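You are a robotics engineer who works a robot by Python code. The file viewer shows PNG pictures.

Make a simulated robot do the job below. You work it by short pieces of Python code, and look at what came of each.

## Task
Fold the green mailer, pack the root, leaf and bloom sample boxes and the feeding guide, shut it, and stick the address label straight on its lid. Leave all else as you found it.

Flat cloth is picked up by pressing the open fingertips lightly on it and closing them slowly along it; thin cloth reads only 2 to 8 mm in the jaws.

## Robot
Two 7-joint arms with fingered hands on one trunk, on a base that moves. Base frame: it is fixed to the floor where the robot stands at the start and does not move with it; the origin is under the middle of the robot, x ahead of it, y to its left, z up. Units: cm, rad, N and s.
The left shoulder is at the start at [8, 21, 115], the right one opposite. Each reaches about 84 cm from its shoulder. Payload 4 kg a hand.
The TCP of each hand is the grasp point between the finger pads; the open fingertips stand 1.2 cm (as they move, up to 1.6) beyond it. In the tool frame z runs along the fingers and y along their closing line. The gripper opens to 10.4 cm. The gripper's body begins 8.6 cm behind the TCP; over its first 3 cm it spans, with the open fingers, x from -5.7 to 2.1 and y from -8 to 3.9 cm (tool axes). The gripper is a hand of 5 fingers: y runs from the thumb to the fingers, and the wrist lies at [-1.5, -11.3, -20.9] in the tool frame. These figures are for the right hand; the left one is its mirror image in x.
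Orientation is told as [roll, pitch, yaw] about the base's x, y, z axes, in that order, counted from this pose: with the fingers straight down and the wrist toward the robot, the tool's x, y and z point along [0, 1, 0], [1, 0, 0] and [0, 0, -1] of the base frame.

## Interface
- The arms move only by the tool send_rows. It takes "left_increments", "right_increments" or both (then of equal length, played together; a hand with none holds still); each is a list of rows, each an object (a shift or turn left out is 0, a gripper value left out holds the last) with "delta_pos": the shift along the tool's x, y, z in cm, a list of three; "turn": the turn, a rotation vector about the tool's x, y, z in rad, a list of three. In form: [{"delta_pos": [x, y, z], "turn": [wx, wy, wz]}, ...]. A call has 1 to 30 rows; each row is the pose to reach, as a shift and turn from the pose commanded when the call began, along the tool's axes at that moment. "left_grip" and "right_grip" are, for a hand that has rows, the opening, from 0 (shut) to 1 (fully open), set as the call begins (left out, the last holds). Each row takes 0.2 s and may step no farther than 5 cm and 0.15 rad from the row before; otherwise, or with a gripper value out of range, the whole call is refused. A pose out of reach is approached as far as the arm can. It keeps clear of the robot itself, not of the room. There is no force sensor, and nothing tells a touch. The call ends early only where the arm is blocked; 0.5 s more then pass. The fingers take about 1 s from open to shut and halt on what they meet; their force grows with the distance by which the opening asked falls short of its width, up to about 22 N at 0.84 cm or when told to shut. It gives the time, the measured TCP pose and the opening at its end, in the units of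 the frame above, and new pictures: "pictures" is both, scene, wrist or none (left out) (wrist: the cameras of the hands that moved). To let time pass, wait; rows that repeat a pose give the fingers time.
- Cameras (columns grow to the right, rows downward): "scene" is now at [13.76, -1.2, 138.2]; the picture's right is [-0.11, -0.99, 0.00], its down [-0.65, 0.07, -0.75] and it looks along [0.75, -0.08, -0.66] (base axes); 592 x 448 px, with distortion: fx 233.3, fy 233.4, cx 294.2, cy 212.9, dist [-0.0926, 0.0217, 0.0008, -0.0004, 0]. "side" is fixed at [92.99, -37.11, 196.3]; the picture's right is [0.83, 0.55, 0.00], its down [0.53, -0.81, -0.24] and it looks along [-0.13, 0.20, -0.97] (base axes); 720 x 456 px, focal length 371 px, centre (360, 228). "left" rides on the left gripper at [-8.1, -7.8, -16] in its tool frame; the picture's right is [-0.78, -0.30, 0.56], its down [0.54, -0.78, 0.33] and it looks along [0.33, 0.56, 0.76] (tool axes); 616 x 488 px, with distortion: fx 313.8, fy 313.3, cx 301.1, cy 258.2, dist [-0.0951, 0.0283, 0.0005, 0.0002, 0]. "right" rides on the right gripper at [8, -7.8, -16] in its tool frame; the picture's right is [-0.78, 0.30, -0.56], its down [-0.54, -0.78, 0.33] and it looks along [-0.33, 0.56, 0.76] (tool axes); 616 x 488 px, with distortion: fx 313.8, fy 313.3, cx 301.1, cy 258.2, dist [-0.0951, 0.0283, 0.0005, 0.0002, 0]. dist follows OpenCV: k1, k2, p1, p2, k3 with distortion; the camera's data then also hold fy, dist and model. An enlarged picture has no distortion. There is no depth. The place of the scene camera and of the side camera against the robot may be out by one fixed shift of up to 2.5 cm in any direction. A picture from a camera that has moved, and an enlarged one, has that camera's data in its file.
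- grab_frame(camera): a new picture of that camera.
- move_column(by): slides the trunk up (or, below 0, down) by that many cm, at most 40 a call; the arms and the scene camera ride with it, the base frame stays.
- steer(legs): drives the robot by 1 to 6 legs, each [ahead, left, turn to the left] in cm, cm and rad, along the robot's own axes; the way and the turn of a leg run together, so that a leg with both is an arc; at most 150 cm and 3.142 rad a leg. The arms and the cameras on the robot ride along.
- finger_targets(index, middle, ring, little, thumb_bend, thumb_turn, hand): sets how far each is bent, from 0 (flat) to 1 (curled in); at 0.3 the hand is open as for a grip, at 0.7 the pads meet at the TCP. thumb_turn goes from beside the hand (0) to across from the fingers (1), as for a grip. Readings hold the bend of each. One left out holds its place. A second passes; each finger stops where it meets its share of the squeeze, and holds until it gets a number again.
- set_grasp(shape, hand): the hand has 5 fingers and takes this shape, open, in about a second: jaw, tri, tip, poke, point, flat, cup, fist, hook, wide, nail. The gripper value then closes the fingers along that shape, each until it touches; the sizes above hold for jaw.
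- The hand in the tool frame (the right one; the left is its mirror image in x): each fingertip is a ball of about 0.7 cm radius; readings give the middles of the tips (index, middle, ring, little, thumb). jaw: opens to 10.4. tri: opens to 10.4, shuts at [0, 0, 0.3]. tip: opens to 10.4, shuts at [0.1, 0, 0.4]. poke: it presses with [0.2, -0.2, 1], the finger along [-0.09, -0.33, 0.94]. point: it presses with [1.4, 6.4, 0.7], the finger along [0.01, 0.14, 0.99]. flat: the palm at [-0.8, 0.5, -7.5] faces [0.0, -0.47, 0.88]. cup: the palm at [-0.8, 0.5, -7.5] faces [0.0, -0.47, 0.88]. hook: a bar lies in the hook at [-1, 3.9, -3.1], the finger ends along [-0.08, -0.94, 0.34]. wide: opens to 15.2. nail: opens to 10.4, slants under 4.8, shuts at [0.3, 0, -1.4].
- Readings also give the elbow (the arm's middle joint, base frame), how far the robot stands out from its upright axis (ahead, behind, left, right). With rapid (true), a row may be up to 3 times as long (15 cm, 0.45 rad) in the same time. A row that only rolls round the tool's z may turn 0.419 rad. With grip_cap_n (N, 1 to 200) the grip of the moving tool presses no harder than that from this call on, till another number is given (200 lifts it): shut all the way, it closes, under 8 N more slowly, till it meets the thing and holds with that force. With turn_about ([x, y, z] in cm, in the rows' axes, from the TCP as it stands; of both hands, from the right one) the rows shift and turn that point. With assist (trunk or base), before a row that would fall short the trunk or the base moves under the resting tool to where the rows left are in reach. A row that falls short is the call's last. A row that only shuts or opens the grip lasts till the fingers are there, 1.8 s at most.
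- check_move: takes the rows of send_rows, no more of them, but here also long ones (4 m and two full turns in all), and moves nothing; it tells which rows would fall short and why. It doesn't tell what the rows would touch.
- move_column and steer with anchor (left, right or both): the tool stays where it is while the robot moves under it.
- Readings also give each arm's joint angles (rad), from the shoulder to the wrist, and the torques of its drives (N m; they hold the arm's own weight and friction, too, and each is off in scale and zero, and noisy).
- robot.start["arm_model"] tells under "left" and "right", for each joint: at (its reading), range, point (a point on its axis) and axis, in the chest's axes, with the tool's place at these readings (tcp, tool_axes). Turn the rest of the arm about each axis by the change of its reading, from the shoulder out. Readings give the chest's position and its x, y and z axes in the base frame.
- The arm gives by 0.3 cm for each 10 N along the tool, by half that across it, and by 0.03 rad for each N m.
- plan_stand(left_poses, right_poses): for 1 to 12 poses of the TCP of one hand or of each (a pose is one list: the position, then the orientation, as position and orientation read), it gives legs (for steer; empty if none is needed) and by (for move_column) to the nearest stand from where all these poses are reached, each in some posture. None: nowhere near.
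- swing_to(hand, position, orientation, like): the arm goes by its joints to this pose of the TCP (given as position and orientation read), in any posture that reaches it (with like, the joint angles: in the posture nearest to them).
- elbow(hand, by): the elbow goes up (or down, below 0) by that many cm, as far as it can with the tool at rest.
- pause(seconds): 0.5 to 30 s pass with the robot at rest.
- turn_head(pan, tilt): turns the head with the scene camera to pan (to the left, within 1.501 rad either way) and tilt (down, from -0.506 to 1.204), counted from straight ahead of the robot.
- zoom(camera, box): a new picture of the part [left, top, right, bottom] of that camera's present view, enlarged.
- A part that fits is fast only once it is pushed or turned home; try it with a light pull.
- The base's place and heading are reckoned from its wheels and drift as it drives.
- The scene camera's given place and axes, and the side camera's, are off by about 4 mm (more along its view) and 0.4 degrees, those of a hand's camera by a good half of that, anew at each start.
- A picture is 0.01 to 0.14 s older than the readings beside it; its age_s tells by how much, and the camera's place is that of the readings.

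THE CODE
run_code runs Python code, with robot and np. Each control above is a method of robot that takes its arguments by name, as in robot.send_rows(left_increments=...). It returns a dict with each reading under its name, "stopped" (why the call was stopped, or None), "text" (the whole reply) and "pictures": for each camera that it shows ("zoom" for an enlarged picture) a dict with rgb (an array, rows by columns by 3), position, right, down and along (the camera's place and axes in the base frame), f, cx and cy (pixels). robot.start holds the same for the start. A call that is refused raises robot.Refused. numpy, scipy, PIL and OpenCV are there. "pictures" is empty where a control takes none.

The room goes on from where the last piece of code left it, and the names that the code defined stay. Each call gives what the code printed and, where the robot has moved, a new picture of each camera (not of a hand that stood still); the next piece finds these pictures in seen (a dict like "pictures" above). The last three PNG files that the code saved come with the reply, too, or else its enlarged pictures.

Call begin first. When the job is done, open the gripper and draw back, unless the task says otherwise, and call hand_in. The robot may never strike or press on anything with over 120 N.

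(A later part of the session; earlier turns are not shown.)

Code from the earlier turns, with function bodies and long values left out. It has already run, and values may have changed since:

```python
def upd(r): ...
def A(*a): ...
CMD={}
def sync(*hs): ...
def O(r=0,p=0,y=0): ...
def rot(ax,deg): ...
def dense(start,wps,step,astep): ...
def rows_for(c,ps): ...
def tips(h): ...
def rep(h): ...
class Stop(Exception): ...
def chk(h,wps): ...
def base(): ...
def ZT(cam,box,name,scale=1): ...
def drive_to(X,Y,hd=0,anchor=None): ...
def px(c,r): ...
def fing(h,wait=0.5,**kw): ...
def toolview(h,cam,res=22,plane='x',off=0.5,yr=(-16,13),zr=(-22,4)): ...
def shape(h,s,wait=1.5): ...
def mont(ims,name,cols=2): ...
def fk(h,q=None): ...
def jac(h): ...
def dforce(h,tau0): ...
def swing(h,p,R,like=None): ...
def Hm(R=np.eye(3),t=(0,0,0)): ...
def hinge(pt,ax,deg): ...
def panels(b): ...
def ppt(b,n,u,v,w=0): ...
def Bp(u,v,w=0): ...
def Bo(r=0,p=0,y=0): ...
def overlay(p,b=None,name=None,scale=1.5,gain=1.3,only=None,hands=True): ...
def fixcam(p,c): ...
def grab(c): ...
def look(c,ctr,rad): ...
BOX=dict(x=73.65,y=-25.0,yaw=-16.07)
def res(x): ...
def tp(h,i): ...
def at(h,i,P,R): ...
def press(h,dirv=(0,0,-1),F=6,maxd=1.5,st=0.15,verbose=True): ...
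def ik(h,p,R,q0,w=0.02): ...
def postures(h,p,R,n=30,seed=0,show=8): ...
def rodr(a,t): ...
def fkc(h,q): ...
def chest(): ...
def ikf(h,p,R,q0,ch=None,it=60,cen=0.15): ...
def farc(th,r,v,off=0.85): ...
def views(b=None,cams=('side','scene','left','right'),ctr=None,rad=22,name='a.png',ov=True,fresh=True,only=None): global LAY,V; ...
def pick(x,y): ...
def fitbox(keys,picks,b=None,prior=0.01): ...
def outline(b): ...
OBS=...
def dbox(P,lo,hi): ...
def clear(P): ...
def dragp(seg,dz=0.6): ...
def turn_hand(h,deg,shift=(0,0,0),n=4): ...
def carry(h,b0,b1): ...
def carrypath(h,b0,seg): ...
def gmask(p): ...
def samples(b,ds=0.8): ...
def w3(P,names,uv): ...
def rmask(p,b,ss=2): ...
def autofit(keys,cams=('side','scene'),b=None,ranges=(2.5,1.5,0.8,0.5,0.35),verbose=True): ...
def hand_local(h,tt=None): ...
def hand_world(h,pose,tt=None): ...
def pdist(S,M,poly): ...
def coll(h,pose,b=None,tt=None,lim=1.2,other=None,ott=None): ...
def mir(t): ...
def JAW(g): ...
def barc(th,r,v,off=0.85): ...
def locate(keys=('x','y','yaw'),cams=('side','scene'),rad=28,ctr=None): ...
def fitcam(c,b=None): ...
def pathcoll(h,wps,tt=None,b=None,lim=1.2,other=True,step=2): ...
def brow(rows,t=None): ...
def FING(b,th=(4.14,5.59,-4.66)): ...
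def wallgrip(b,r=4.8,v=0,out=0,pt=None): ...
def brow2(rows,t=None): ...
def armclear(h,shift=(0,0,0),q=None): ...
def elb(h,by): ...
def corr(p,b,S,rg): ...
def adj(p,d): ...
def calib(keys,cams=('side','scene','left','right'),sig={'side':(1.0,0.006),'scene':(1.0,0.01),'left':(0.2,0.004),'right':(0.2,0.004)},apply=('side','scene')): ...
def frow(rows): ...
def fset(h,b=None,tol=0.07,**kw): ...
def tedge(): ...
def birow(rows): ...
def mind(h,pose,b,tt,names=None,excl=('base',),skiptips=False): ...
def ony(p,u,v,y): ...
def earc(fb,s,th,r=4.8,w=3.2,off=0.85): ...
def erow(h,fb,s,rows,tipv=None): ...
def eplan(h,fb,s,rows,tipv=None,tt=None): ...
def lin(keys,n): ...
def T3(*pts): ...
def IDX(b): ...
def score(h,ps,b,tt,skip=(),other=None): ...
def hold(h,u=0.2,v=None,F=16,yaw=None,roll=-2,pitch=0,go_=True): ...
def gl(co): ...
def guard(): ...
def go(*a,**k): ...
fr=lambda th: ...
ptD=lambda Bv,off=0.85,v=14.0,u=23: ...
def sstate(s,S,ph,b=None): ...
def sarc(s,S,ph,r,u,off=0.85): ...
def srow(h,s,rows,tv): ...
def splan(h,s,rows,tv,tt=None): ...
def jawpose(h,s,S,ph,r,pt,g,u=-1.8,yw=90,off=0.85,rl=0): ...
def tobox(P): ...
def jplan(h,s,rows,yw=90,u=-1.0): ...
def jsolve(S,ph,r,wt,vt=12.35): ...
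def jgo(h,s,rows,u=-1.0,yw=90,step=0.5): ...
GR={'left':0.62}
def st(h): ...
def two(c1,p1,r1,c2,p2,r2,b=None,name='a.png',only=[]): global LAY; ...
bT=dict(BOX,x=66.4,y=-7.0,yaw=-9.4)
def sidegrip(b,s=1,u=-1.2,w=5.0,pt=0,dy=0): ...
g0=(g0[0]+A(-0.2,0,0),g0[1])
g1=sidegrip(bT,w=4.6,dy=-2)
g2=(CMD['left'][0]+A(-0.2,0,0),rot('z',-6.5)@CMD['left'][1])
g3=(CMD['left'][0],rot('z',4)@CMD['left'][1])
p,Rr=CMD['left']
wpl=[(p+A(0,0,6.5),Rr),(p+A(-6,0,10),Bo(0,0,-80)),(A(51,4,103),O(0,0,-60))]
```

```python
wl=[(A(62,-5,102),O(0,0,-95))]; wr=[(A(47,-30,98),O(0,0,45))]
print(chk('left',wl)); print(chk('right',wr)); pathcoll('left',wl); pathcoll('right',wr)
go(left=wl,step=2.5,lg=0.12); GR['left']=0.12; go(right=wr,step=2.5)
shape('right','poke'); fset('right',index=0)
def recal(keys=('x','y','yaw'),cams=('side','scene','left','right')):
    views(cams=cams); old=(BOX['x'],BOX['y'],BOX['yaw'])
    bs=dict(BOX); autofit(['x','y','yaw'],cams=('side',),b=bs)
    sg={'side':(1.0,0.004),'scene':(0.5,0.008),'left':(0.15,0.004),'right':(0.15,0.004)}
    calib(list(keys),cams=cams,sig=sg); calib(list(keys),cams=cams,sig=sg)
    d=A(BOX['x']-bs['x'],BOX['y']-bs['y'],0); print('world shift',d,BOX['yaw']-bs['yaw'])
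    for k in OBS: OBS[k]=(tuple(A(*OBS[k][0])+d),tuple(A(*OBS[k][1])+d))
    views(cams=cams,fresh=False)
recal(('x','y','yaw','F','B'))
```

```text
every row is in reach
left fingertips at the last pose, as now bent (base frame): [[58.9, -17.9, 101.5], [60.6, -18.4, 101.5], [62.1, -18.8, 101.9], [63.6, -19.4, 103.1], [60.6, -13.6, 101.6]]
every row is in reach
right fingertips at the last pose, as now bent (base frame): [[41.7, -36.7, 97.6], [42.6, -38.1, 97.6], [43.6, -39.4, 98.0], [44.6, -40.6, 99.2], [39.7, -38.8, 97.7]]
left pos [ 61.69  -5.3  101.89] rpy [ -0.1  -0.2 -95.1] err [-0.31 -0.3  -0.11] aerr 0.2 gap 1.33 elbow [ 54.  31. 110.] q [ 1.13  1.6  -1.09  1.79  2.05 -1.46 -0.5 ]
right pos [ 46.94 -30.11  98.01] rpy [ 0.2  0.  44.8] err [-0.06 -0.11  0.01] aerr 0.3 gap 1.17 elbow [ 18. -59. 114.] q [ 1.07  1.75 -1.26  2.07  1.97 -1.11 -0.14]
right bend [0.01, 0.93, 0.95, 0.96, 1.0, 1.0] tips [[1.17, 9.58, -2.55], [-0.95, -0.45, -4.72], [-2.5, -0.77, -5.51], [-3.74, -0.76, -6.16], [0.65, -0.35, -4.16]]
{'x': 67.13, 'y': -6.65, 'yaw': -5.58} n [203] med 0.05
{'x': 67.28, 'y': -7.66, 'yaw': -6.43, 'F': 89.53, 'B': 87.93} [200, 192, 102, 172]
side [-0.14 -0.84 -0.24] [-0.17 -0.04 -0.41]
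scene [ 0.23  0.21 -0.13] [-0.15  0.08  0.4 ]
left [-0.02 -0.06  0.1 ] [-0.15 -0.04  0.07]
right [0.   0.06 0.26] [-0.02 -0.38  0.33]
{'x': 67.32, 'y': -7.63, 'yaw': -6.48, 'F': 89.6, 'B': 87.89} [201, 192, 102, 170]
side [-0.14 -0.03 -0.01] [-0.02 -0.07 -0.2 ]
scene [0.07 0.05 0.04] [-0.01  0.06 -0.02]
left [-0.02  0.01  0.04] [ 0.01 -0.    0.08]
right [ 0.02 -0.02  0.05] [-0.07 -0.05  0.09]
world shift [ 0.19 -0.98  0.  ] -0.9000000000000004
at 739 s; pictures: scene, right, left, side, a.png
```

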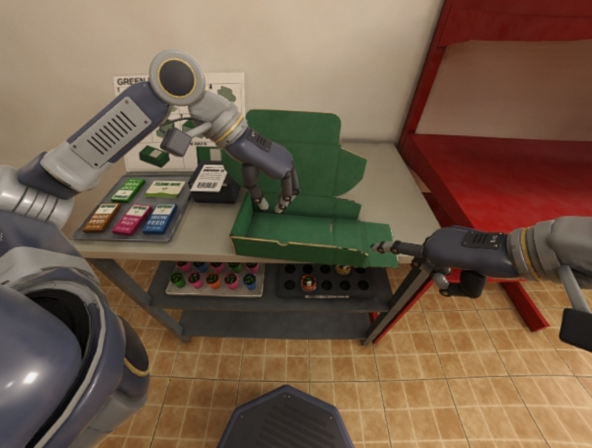

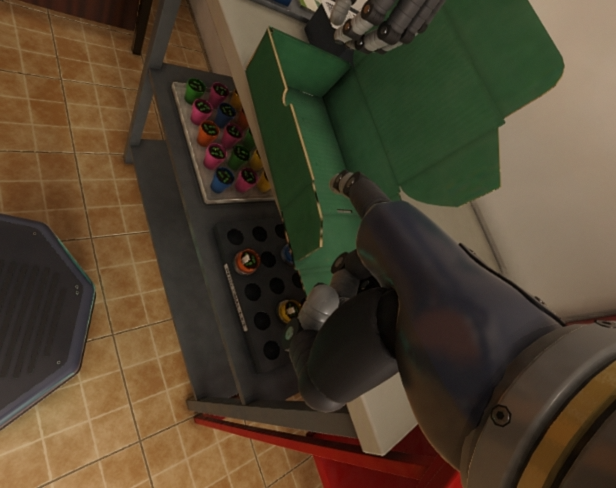

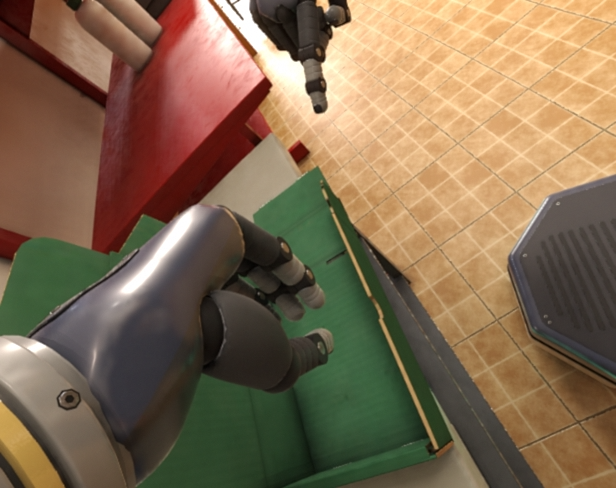

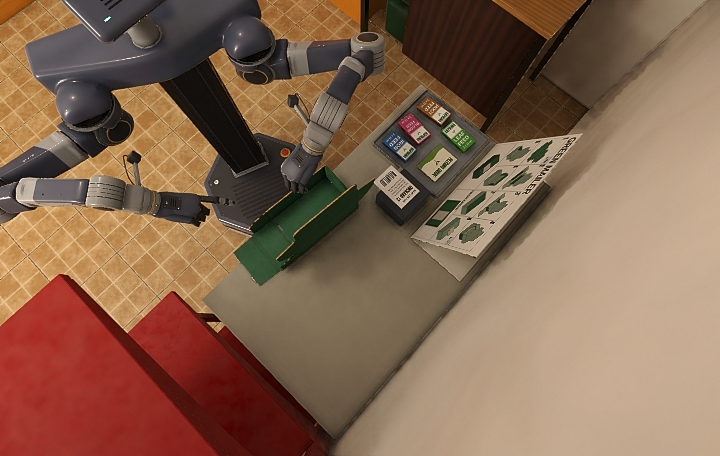

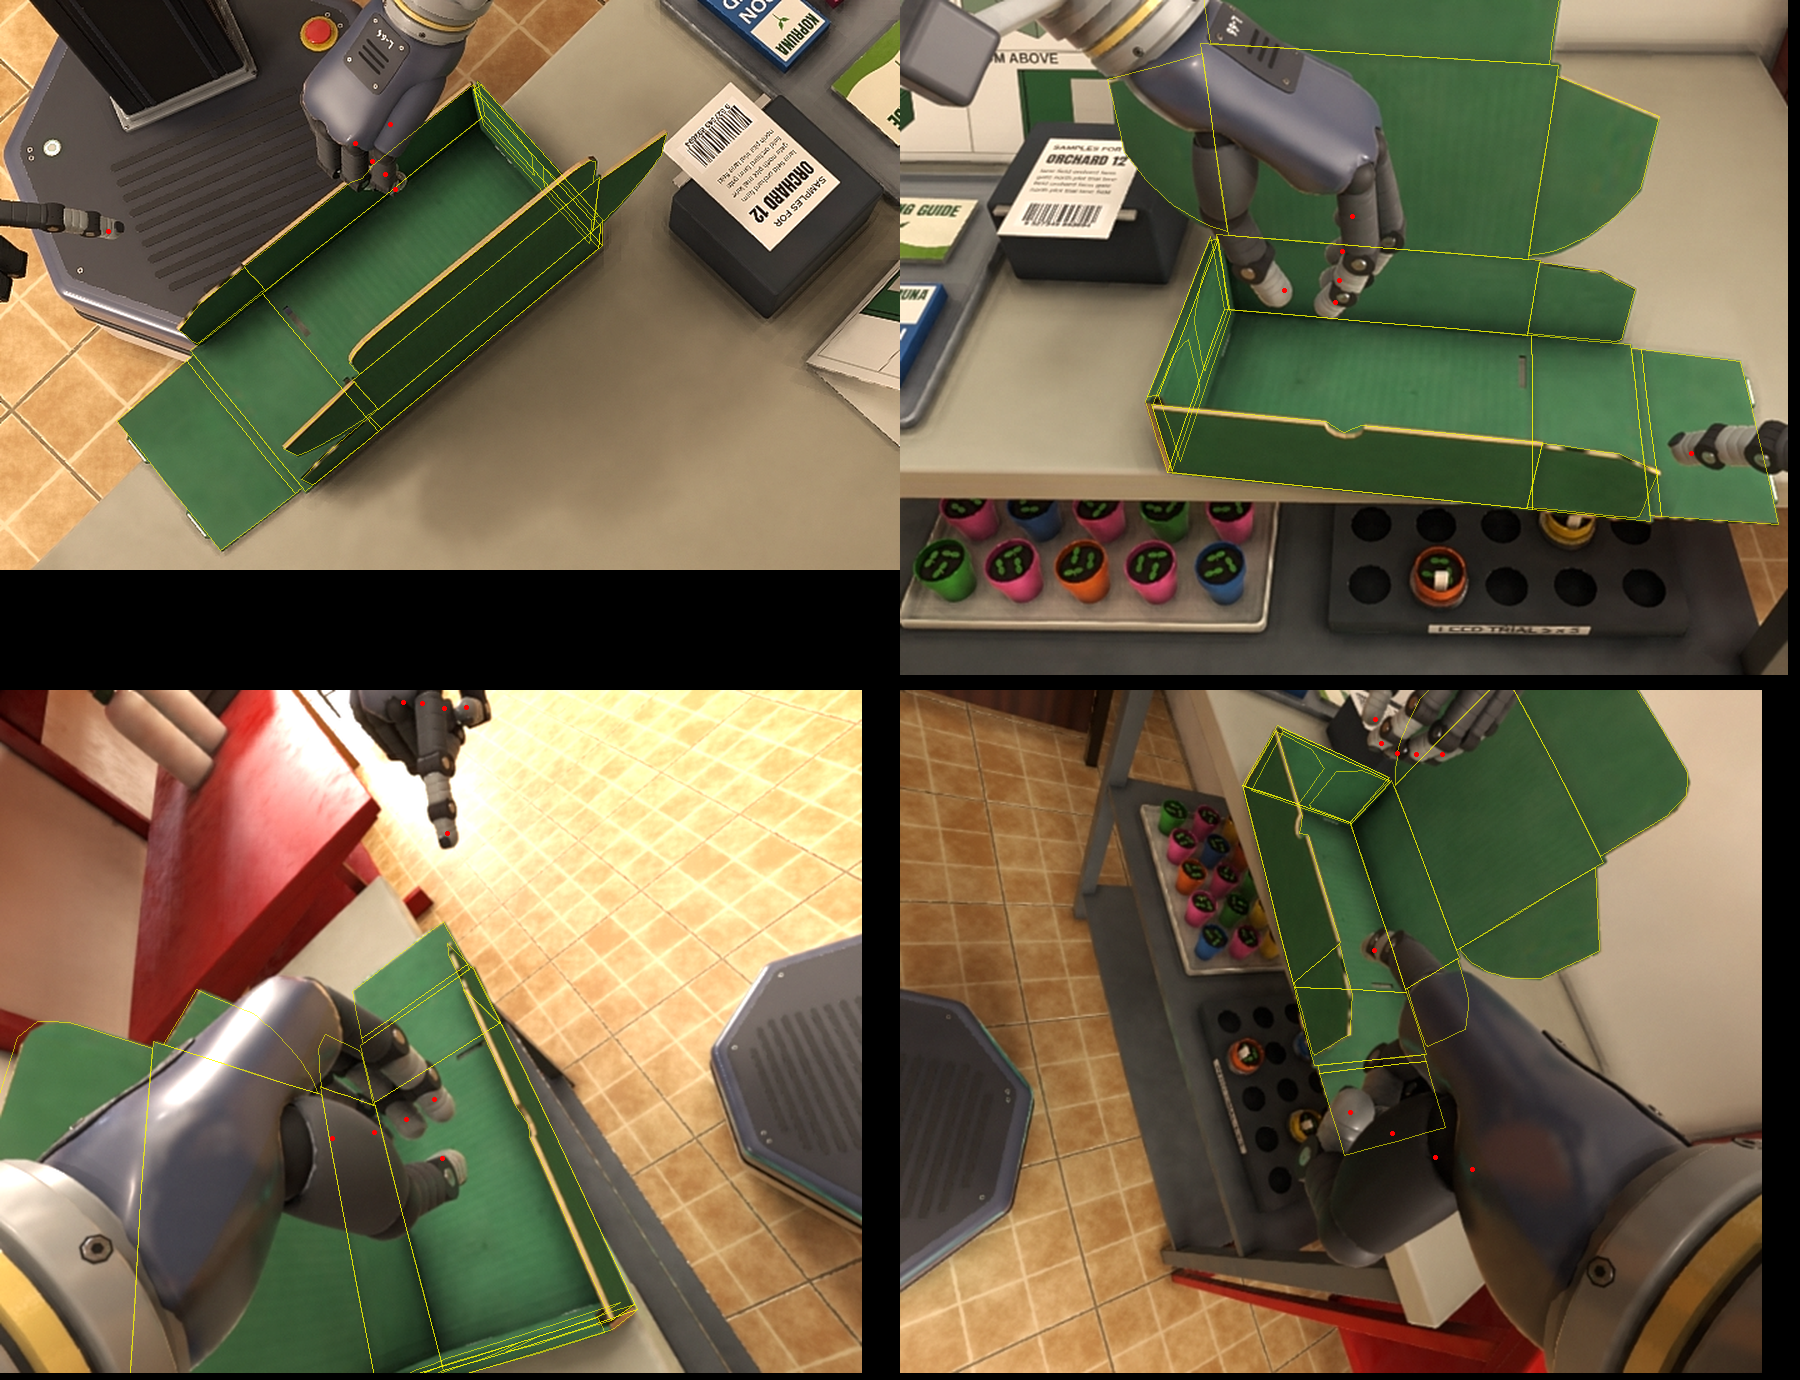

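```python
TR=A(1.2,9.6,-2.55); Rr=Bo(0,25,60)
wp=[at('right',TR,Bp(-7,-12,12),Bo(0,15,60)),at('right',TR,Bp(-4.8,-8.5,11),Rr),at('right',TR,Bp(-4.8,-8.5,3.0),Rr)]
pathcoll('right',wp); print(coll('right',at('right',TR,Bp(-6.4,-8.5,3.0),Rr))); print(chk('right',wp))
```

```text
10 [ 56.74 -24.11  91.05] F-index1 1.1; EFr-middle2 -0.1
F-indexT 0.1; F-index1 -0.4; EFr-middle1 -0.6
every row is in reach
right fingertips at the last pose, as now bent (base frame): [[57.7, -26.3, 89.3], [53.3, -33.4, 95.5], [54.4, -34.5, 96.4], [55.4, -35.2, 97.1], [52.1, -32.4, 95.0]]
at 739 s; pictures: scene, side
```

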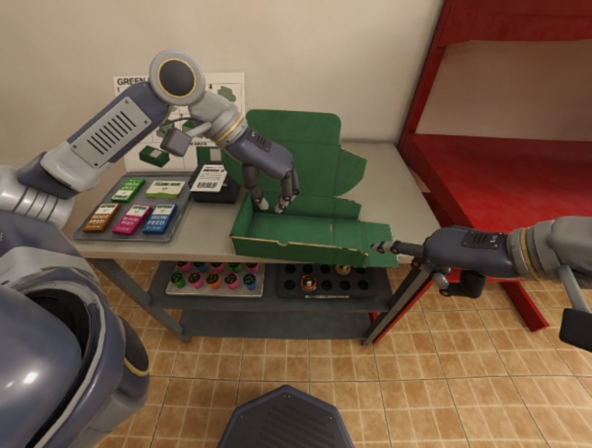

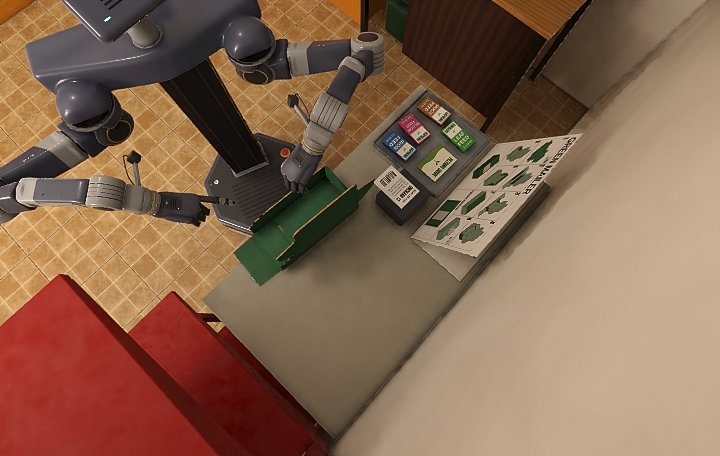

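```python
Rr=Bo(0,30,65)
wp=[at('right',TR,Bp(-7,-12,12),Bo(0,15,60)),at('right',TR,Bp(-4.8,-8.5,11),Rr),at('right',TR,Bp(-4.8,-8.5,5.2),Rr)]
pathcoll('right',wp); print(coll('right',at('right',TR,Bp(-6.3,-8.5,5.2),Rr)))
go(right=wp,step=2,quiet=True); go(right=at('right',TR,Bp(-8.1,-8.5,5.2),Rr),step=0.35,quiet=True)
go(right=[at('right',TR,Bp(-6,-8.5,5.4),Rr),at('right',TR,Bp(-6,-8.5,11),Rr),at('right',TR,Bp(-13,-15,10),Bo(0,5,45))],step=2)
BOX.update(x=66.1,yaw=-9); views(); autofit(['x','y','yaw','F','B'],cams=('side','scene','left','right'))
hp=hold('left',u=0,v=2.5,go_=False); print(coll('left',hp)); pathcoll('left',[(hp[0]+A(0,0,12),hp[1]),hp]); print(chk('left',[(hp[0]+A(0,0,12),hp[1]),hp])); views(fresh=False)
```

```text
F-indexT 0.2; F-index2 0.3
right pos [ 45.64 -28.32  94.71] rpy [-0.1  4.9 38.7] err [-0.16 -0.22  0.11] aerr 0.2 gap 8.71 elbow [ 21. -59. 111.] q [ 0.96  1.63 -1.3   2.17  1.68 -1.21  0.18]
{'x': 65.99, 'y': -7.86, 'yaw': -10.07, 'F': 89.74, 'B': 87.78} n [194, 181, 114, 60] med 0.05
base-middleT 0.4; base-middle2 0.7; TABLE-middleT 0.6
  8 [67.24 -4.2  87.89] base-middleT 0.4; base-middle2 0.7; TABLE-middleT 0.6
every row is in reach
left fingertips at the last pose, as now bent (base frame): [[64.4, -17.0, 87.4], [66.0, -17.6, 87.5], [67.6, -18.2, 87.9], [68.9, -18.9, 89.2], [65.9, -14.7, 87.5]]
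at 746 s; pictures: scene, right, side, a.png
```

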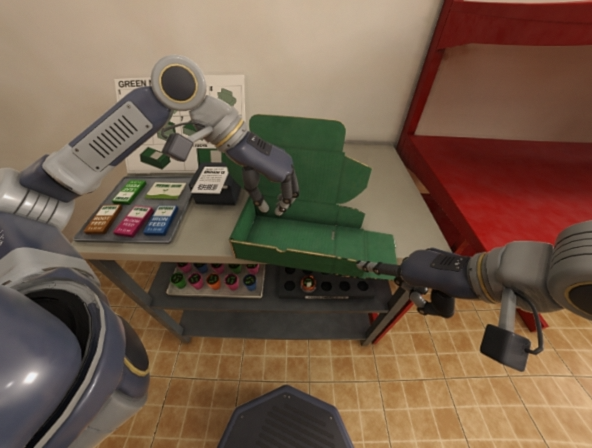

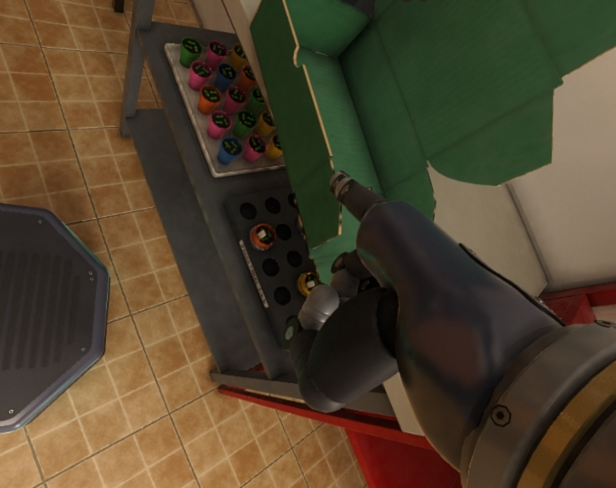

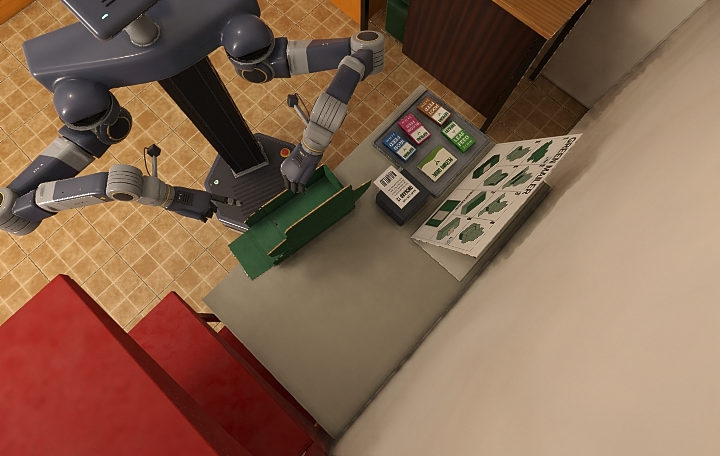

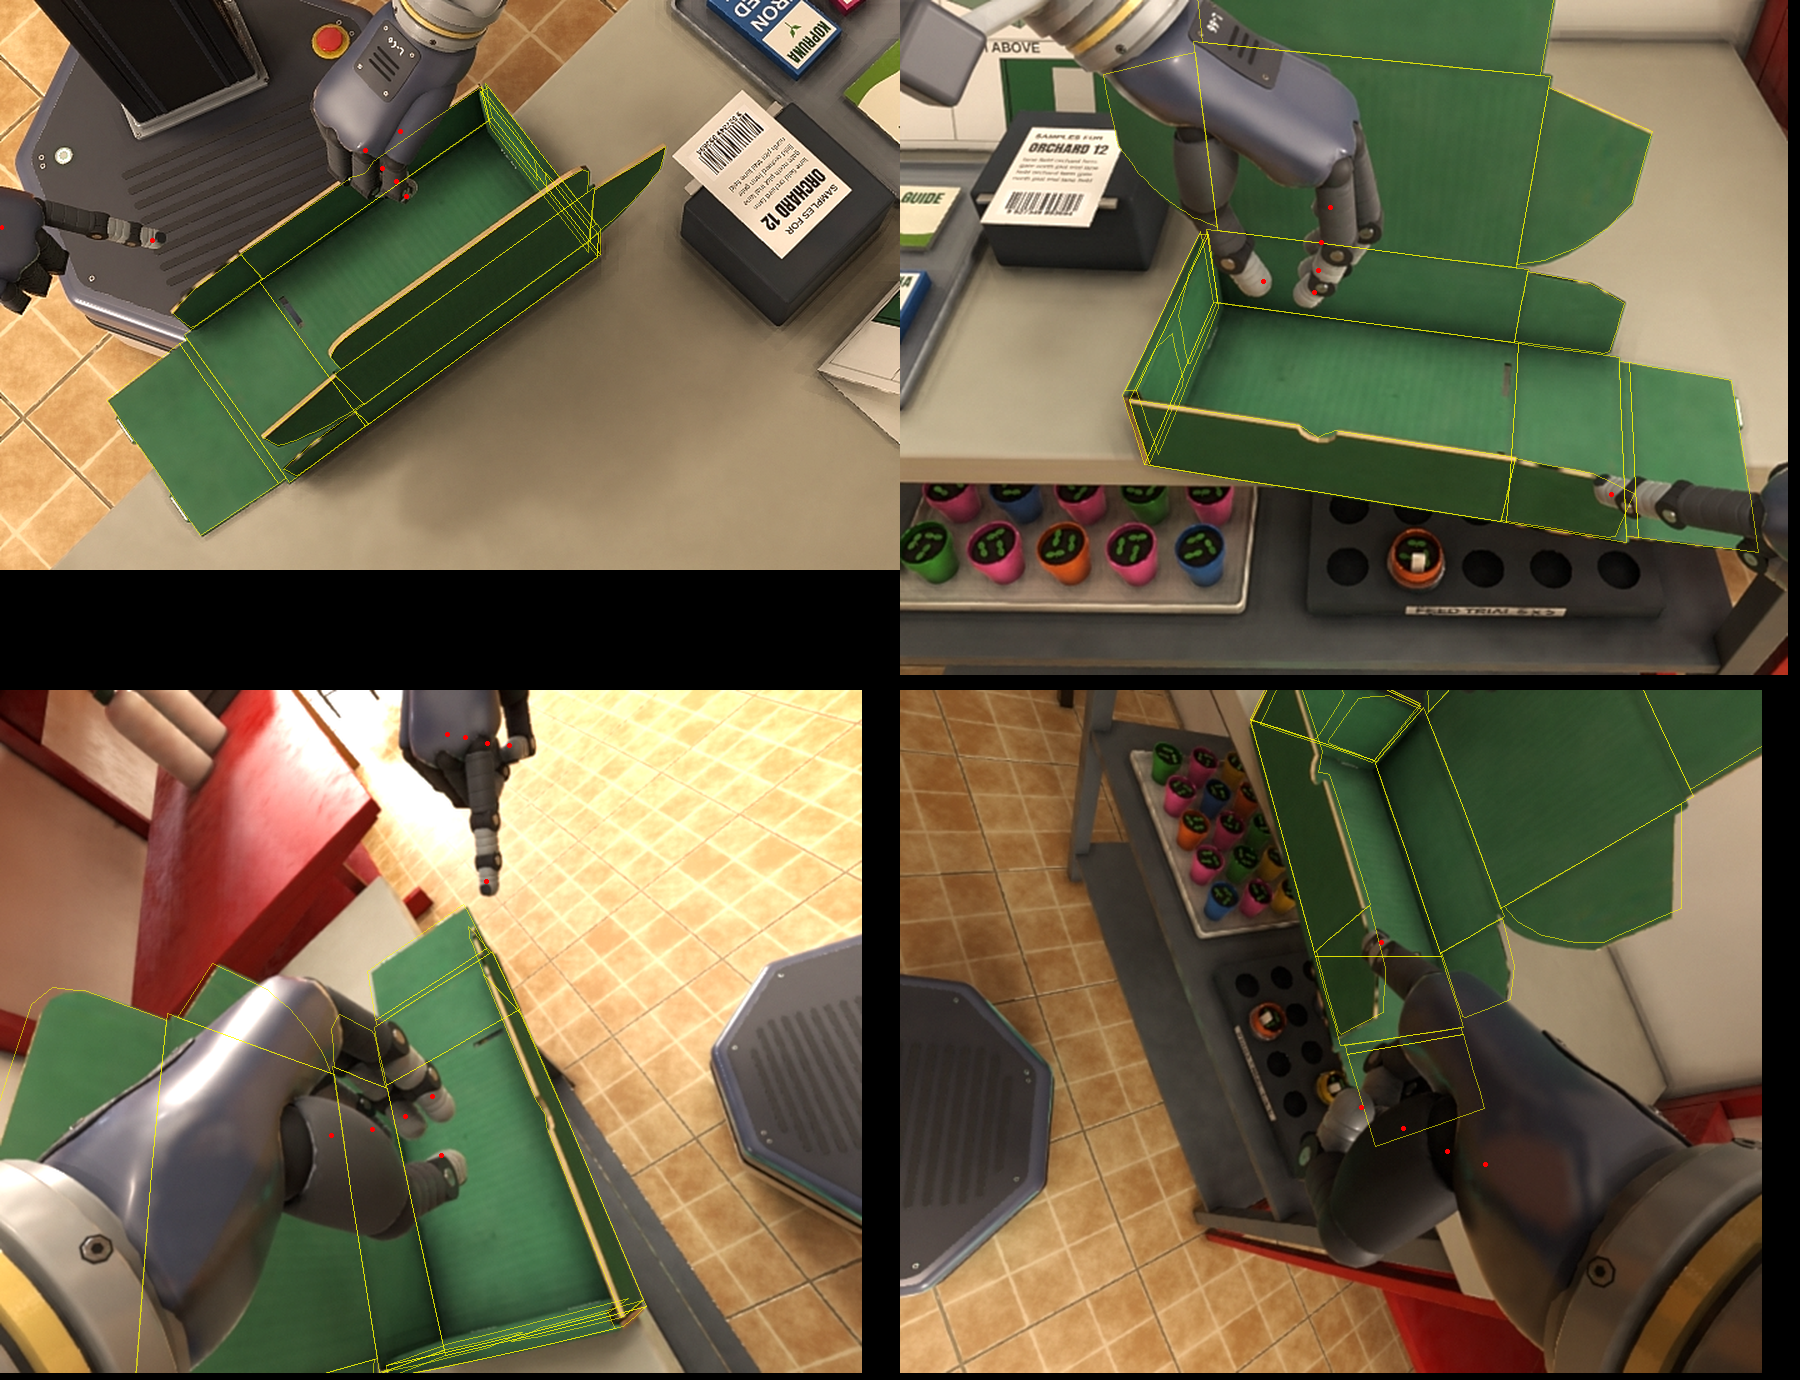

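```python
go(left=(hp[0]+A(-0.3,0,12),hp[1]),step=2,quiet=True); hold('left',u=-0.2,v=2.5)
mirr=lambda rows:[r[:-3]+(-r[-3],r[-2],-r[-1]) for r in rows]
pEFr=mirr(lin([(-20,4.8,3.0,0,0,-35),(0,4.8,3.0,0,0,-38),(70,4.8,3.0,0,8,-65),(139,4.8,2.8,0,10,-92)],18))
eplan('right',-1,-1,pEFr,TR)
pEBr=mirr(lin([(-10,5.3,3.6,-15,22,-50),(15,5.2,3.5,-15,22,-50),(50,5.0,3.2,-8,18,-52),(90,4.9,3.0,0,15,-52),(136,4.8,3.0,0,15,-45)],15))
BOX['EFr']=92; eplan('right',1,-1,pEBr,TR); BOX['EFr']=0
pathcoll('right',erow('right',-1,-1,pEFr[:1],TR))
```

```text
left press [(0.15, 1.9), (0.3, 4.1), (0.45, 6.3), (0.6, 7.8), (0.75, 10.7), (0.9, 14.1), (1.05, 15.9), (1.2, 18.1)] tips z [87.05 87.05 87.68 88.8  87.16]
{'Dl': 3.4}
(-20.0, 4.8, 3.0, -0.0, 0.0, 35.0) [ 45.52 -26.38  86.75] ik 0.0 m0.24 [ 21. -57. 101.]  |  {}
(-2.0, 4.8, 3.0, -0.0, 0.0, 37.7) [ 47.08 -27.54  86.75] ik 0.0 m0.32 [ 20. -57. 100.] EFr-indexT 0.2; EFr-index2 0.5 |  {}
(16.0, 4.8, 3.0, -0.0, 1.83, 44.17) [ 49.17 -28.79  87.06] ik 0.0 m0.46 [ 21. -57. 100.] EFr-indexT 0.0; EFr-index2 0.3 |  {}
(34.0, 4.8, 3.0, -0.0, 3.89, 51.11) [ 51.46 -29.55  87.41] ik 0.0 m0.61 [ 24. -57. 101.] EFr-indexT 0.0; EFr-index2 0.4 |  {}
(52.0, 4.8, 3.0, -0.0, 5.94, 58.06) [ 53.76 -29.75  87.76] ik 0.0 m0.73 [ 27. -56. 102.] EFr-indexT 0.1; EFr-index2 0.4 |  {}
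(70.0, 4.8, 3.0, -0.0, 8.0, 65.0) [ 55.91 -29.41  88.11] ik 0.0 m0.69 [ 29. -55. 103.] EFr-indexT 0.1; EFr-index2 0.4 |  {}
(88.0, 4.8, 2.95, -0.0, 8.52, 72.04) [ 57.8  -28.63  88.15] ik 0.0 m0.66 [ 32. -54. 104.] EFr-indexT 0.1; EFr-index2 0.3 |  {}
(106.0, 4.8, 2.9, -0.0, 9.04, 79.09) [ 59.31 -27.52  88.19] ik 0.0 m0.63 [ 34. -53. 104.] EFr-indexT 0.1; EFr-index2 0.3 |  {}
(124.0, 4.8, 2.84, -0.0, 9.57, 86.13) [ 60.38 -26.23  88.22] ik 0.0 m0.60 [ 36. -51. 105.] EFr-indexT 0.1; EFr-index2 0.3 |  {}
(139.0, 4.8, 2.8, -0.0, 10.0, 92.0) [ 60.93 -25.13  88.26] ik 0.0 m0.57 [ 37. -50. 105.] EFr-indexT 0.1; EFr-index2 0.3 |  {}
(-10.0, 5.3, 3.6, 15.0, 22.0, 50.0) [ 64.78 -32.13  90.92] ik 0.0 m0.45 [ 39. -49. 109.] EBr-indexT 0.8; EBr-index2 0.9 |  {}
(5.0, 5.24, 3.54, 15.0, 22.0, 50.0) [ 63.39 -32.11  90.86] ik 0.0 m0.46 [ 38. -50. 109.] EBr-indexT -0.1; EBr-index2 -0.0 |  {}
(20.0, 5.17, 3.46, 14.0, 21.43, 50.29) [ 62.14 -31.81  90.69] ik 0.0 m0.48 [ 37. -51. 109.] EBr-indexT -0.1; EBr-index2 0.0 |  {}
(35.0, 5.09, 3.33, 11.0, 19.71, 51.14) [ 61.18 -31.33  90.3 ] ik 0.0 m0.52 [ 36. -52. 108.] EBr-indexT -0.0; EBr-index2 0.1 |  {}
(50.0, 5.0, 3.2, 8.0, 18.0, 52.0) [ 60.47 -30.57  89.91] ik 0.0 m0.56 [ 35. -52. 107.] EBr-indexT -0.0; EBr-index2 0.1 |  {}
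(65.0, 4.96, 3.12, 5.0, 16.88, 52.0) [ 59.91 -29.54  89.68] ik 0.0 m0.58 [ 35. -53. 107.] EBr-indexT 0.0; EBr-index2 0.2 |  {}
(80.0, 4.93, 3.05, 2.0, 15.75, 52.0) [ 59.65 -28.38  89.46] ik 0.0 m0.60 [ 35. -52. 106.] EBr-indexT 0.1; EBr-index2 0.2 |  {}
(95.0, 4.89, 3.0, -0.0, 15.0, 51.24) [ 59.61 -27.06  89.32] ik 0.0 m0.62 [ 35. -52. 106.] EBr-indexT 0.1; EBr-index2 0.2 |  {}
(110.0, 4.86, 3.0, -0.0, 15.0, 48.96) [ 59.63 -25.54  89.32] ik 0.0 m0.62 [ 36. -51. 106.] EBr-indexT 0.1; EBr-index2 0.3 |  {}
(125.0, 4.82, 3.0, -0.0, 15.0, 46.67) [ 59.97 -24.14  89.32] ik 0.0 m0.62 [ 37. -51. 106.] EBr-indexT 0.1; EBr-index2 0.3 |  {}
(136.0, 4.8, 3.0, -0.0, 15.0, 45.0) [ 60.4  -23.23  89.32] ik 0.0 m0.62 [ 37. -50. 106.] EBr-indexT 0.1; EBr-index2 0.3 |  {}
at 754 s; pictures: scene, left, side
```

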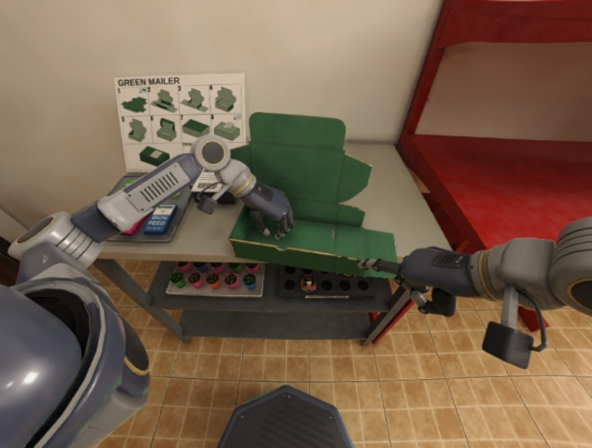

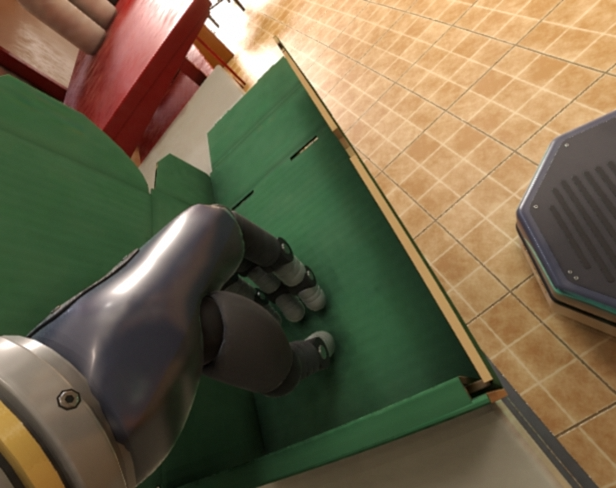

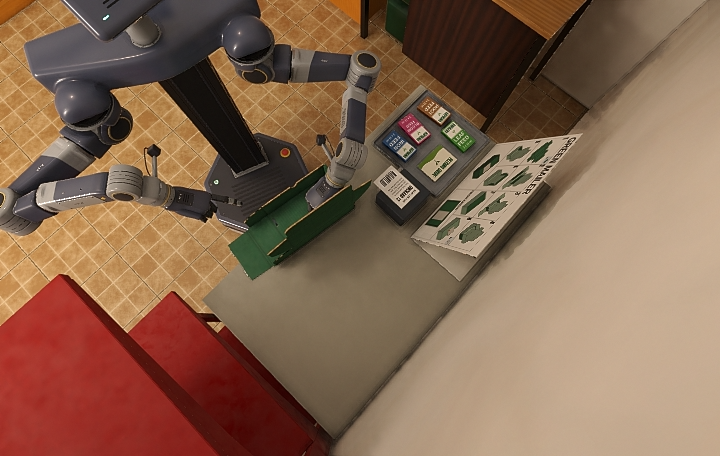

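```python
go(right=erow('right',-1,-1,pEFr[:1],TR),step=2,quiet=True)
go(right=erow('right',-1,-1,pEFr[1:],TR),step=0.8)
go(right=erow('right',-1,-1,pEFr[::-1][1:5],TR),step=1.0)
BOX['EFr']=92; views(ctr=Bp(0,-6,3),rad=18)
```

```text
right pos [ 60.84 -25.39  88.3 ] rpy [-0.1 10.  81.3] err [-0.09 -0.26  0.04] aerr 0.6 gap 8.78 elbow [ 37. -51. 107.] q [ 0.35  1.55 -1.45  1.31  1.88 -1.37 -0.87]
right pos [ 55.66 -29.68  88.18] rpy [-0.   7.8 54.9] err [-0.25 -0.27  0.07] aerr 0.2 gap 8.69 elbow [ 29. -56. 108.] q [ 0.68  1.58 -1.49  1.69  1.76 -1.17 -0.37]
at 765 s; pictures: scene, right, side, a.png
```

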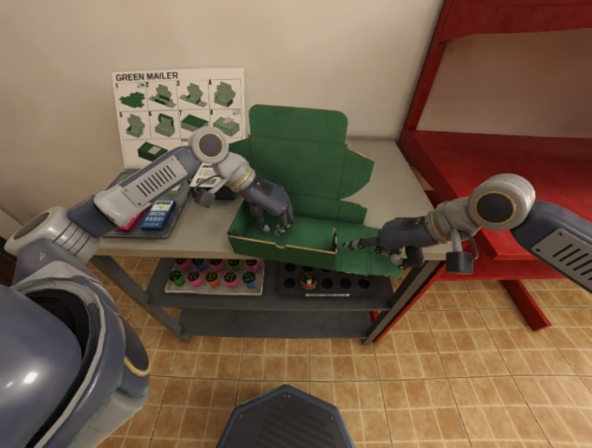

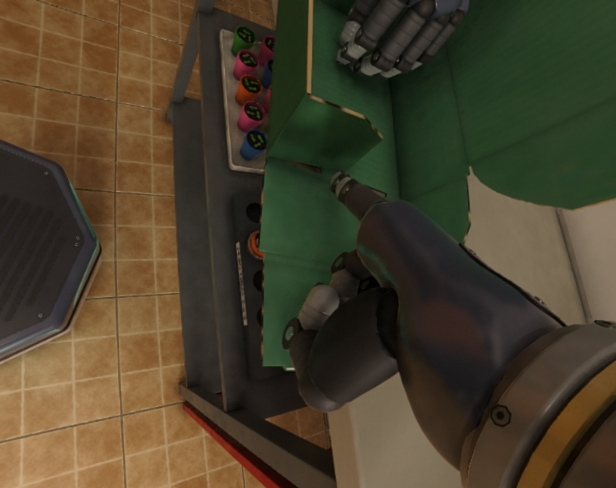

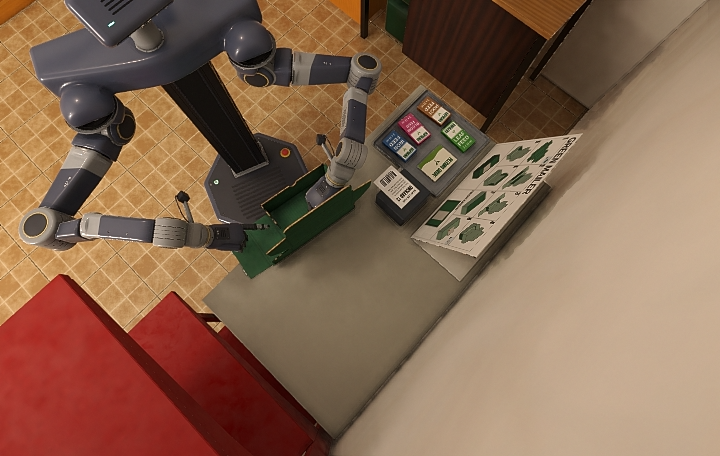

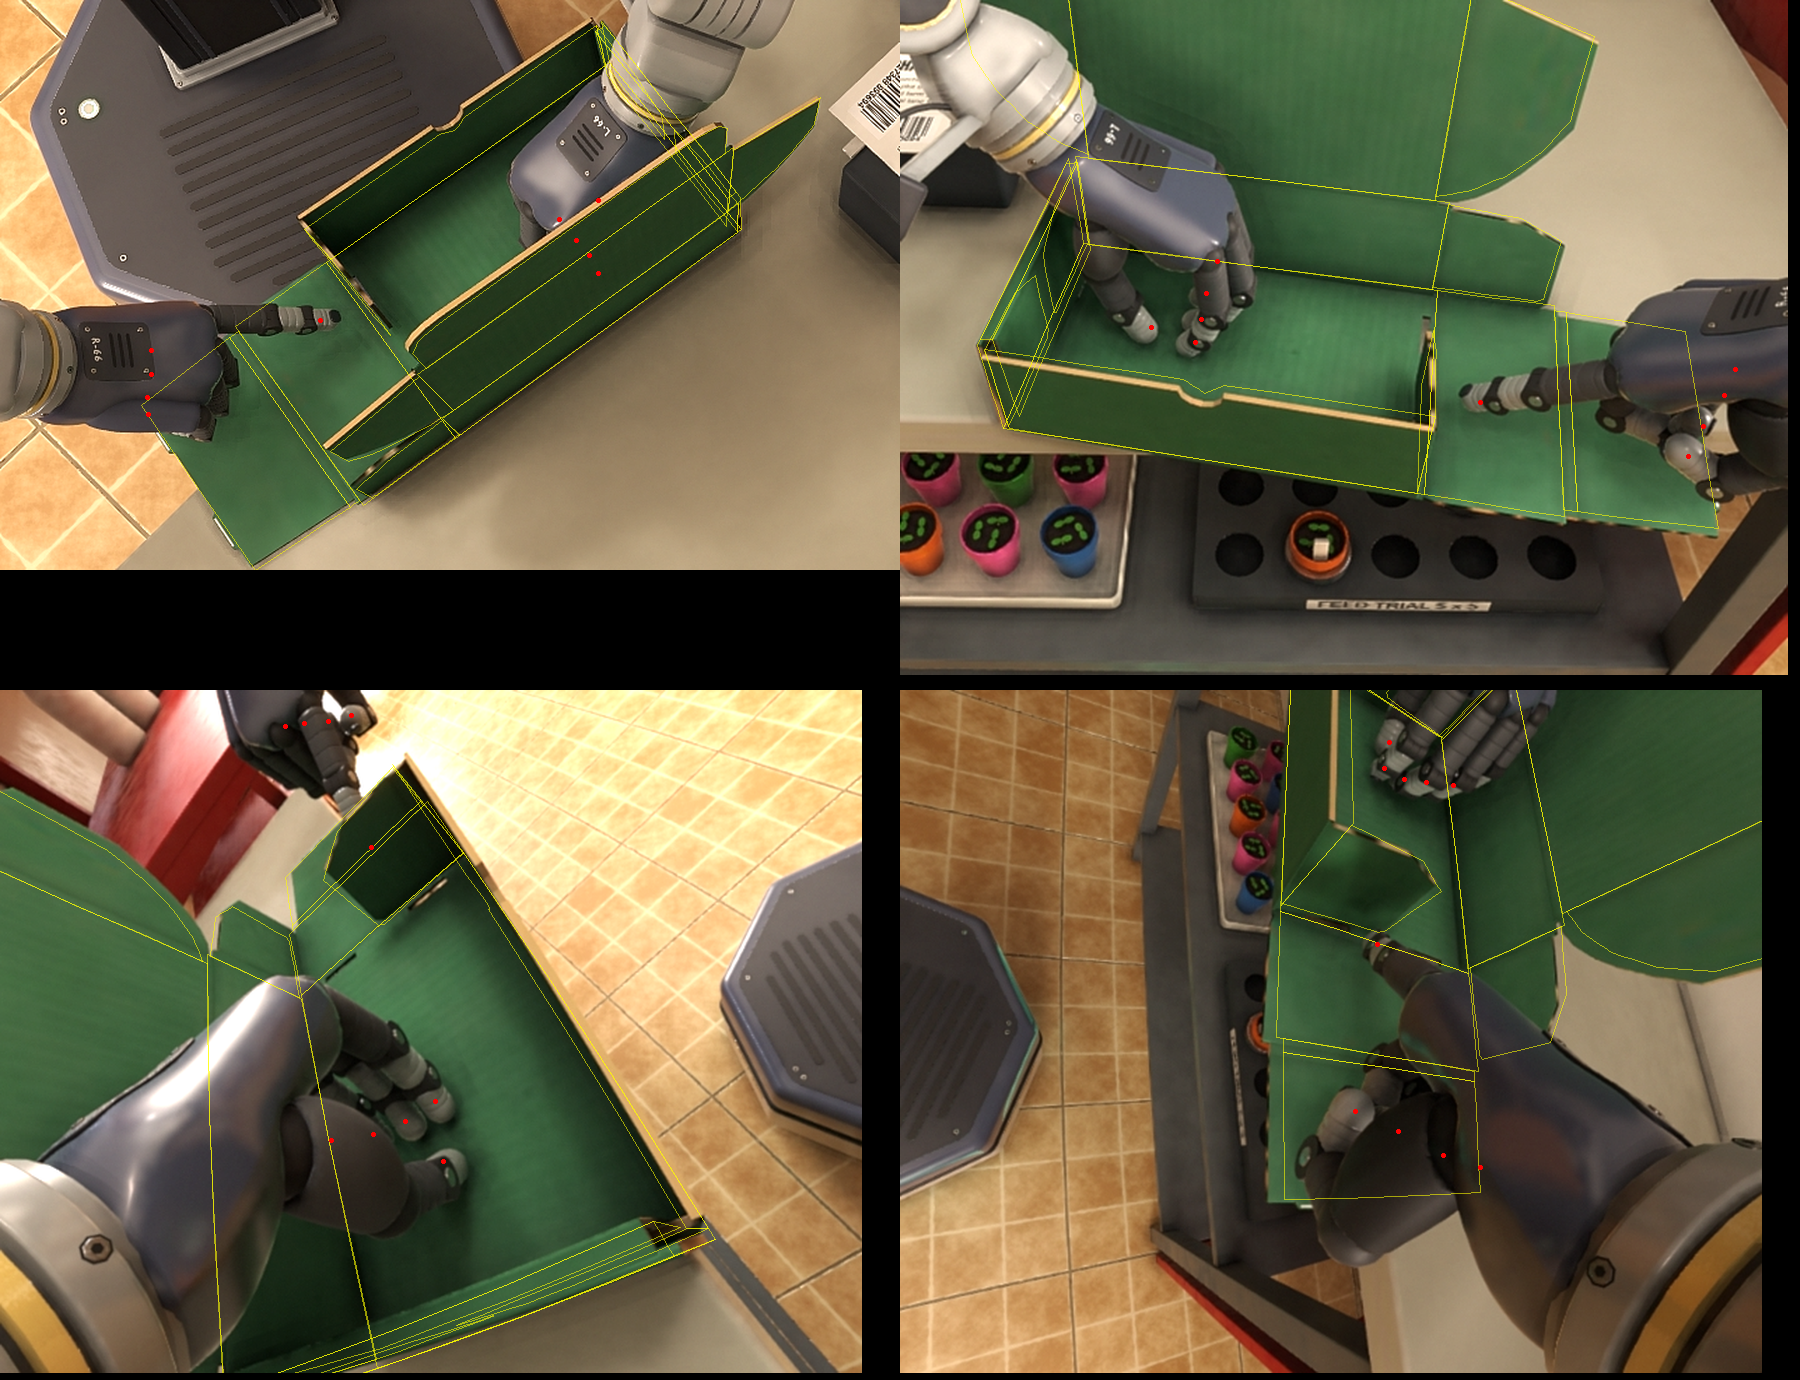

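```python
BOX['F']=86; autofit(['x','y','yaw','F','B'],cams=('side','scene','left','right'))
Ra=Bo(15,22,50)
ap=[at('right',TR,Bp(-1,-17,8.5),Bo(5,15,55)),at('right',TR,Bp(4,-19.5,8.5),Ra),at('right',TR,Bp(9,-18.3,8),Ra),at('right',TR,Bp(9.2,-17,5),Ra)]
pathcoll('right',ap+erow('right',1,-1,pEBr[:1],TR),step=1.5)
go(right=ap+erow('right',1,-1,pEBr[:1],TR),step=1.5); print(armclear('right'))
go(right=erow('right',1,-1,pEBr[1:],TR),step=0.8)
go(right=erow('right',1,-1,pEBr[::-1][1:6],TR),step=1.0)
BOX['EBr']=92; views(ctr=Bp(0,-6,3),rad=18)
```

```text
{'x': 65.85, 'y': -7.91, 'yaw': -10.99, 'F': 87.32, 'B': 87.92} n [181, 146, 180, 57] med 0.07
  13 [ 64.08 -33.41  93.32] EBr-indexT 0.9
  14 [ 64.23 -33.    92.32] EBr-indexT 1.0; EBr-index2 1.0
  15 [ 64.24 -32.58  91.62] EBr-indexT 0.9; EBr-index2 0.9
  16 [ 64.25 -32.16  90.92] EBr-indexT 0.9; EBr-index2 0.8
right pos [ 64.15 -32.33  91.04] rpy [15.  21.9 39. ] err [-0.1  -0.17  0.12] aerr 0.1 gap 8.72 elbow [ 38. -50. 111.] q [ 0.31  1.67 -1.52  0.99  1.93 -1.49 -0.26]
{}
right pos [ 59.98 -23.65  89.42] rpy [-0.3 14.8 33.9] err [-0.03 -0.46  0.1 ] aerr 0.4 gap 8.87 elbow [ 37. -51. 114.] q [ 0.36  1.74 -1.59  1.56  1.64 -1.18  0.23]
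right pos [ 59.33 -29.77  89.91] rpy [ 5.2 16.8 40.9] err [-0.09 -0.28  0.23] aerr 0.3 gap 8.81 elbow [ 34. -54. 112.] q [ 0.49  1.69 -1.54  1.45  1.81 -1.28 -0.12]
at 776 s; pictures: scene, right, side, a.png
```

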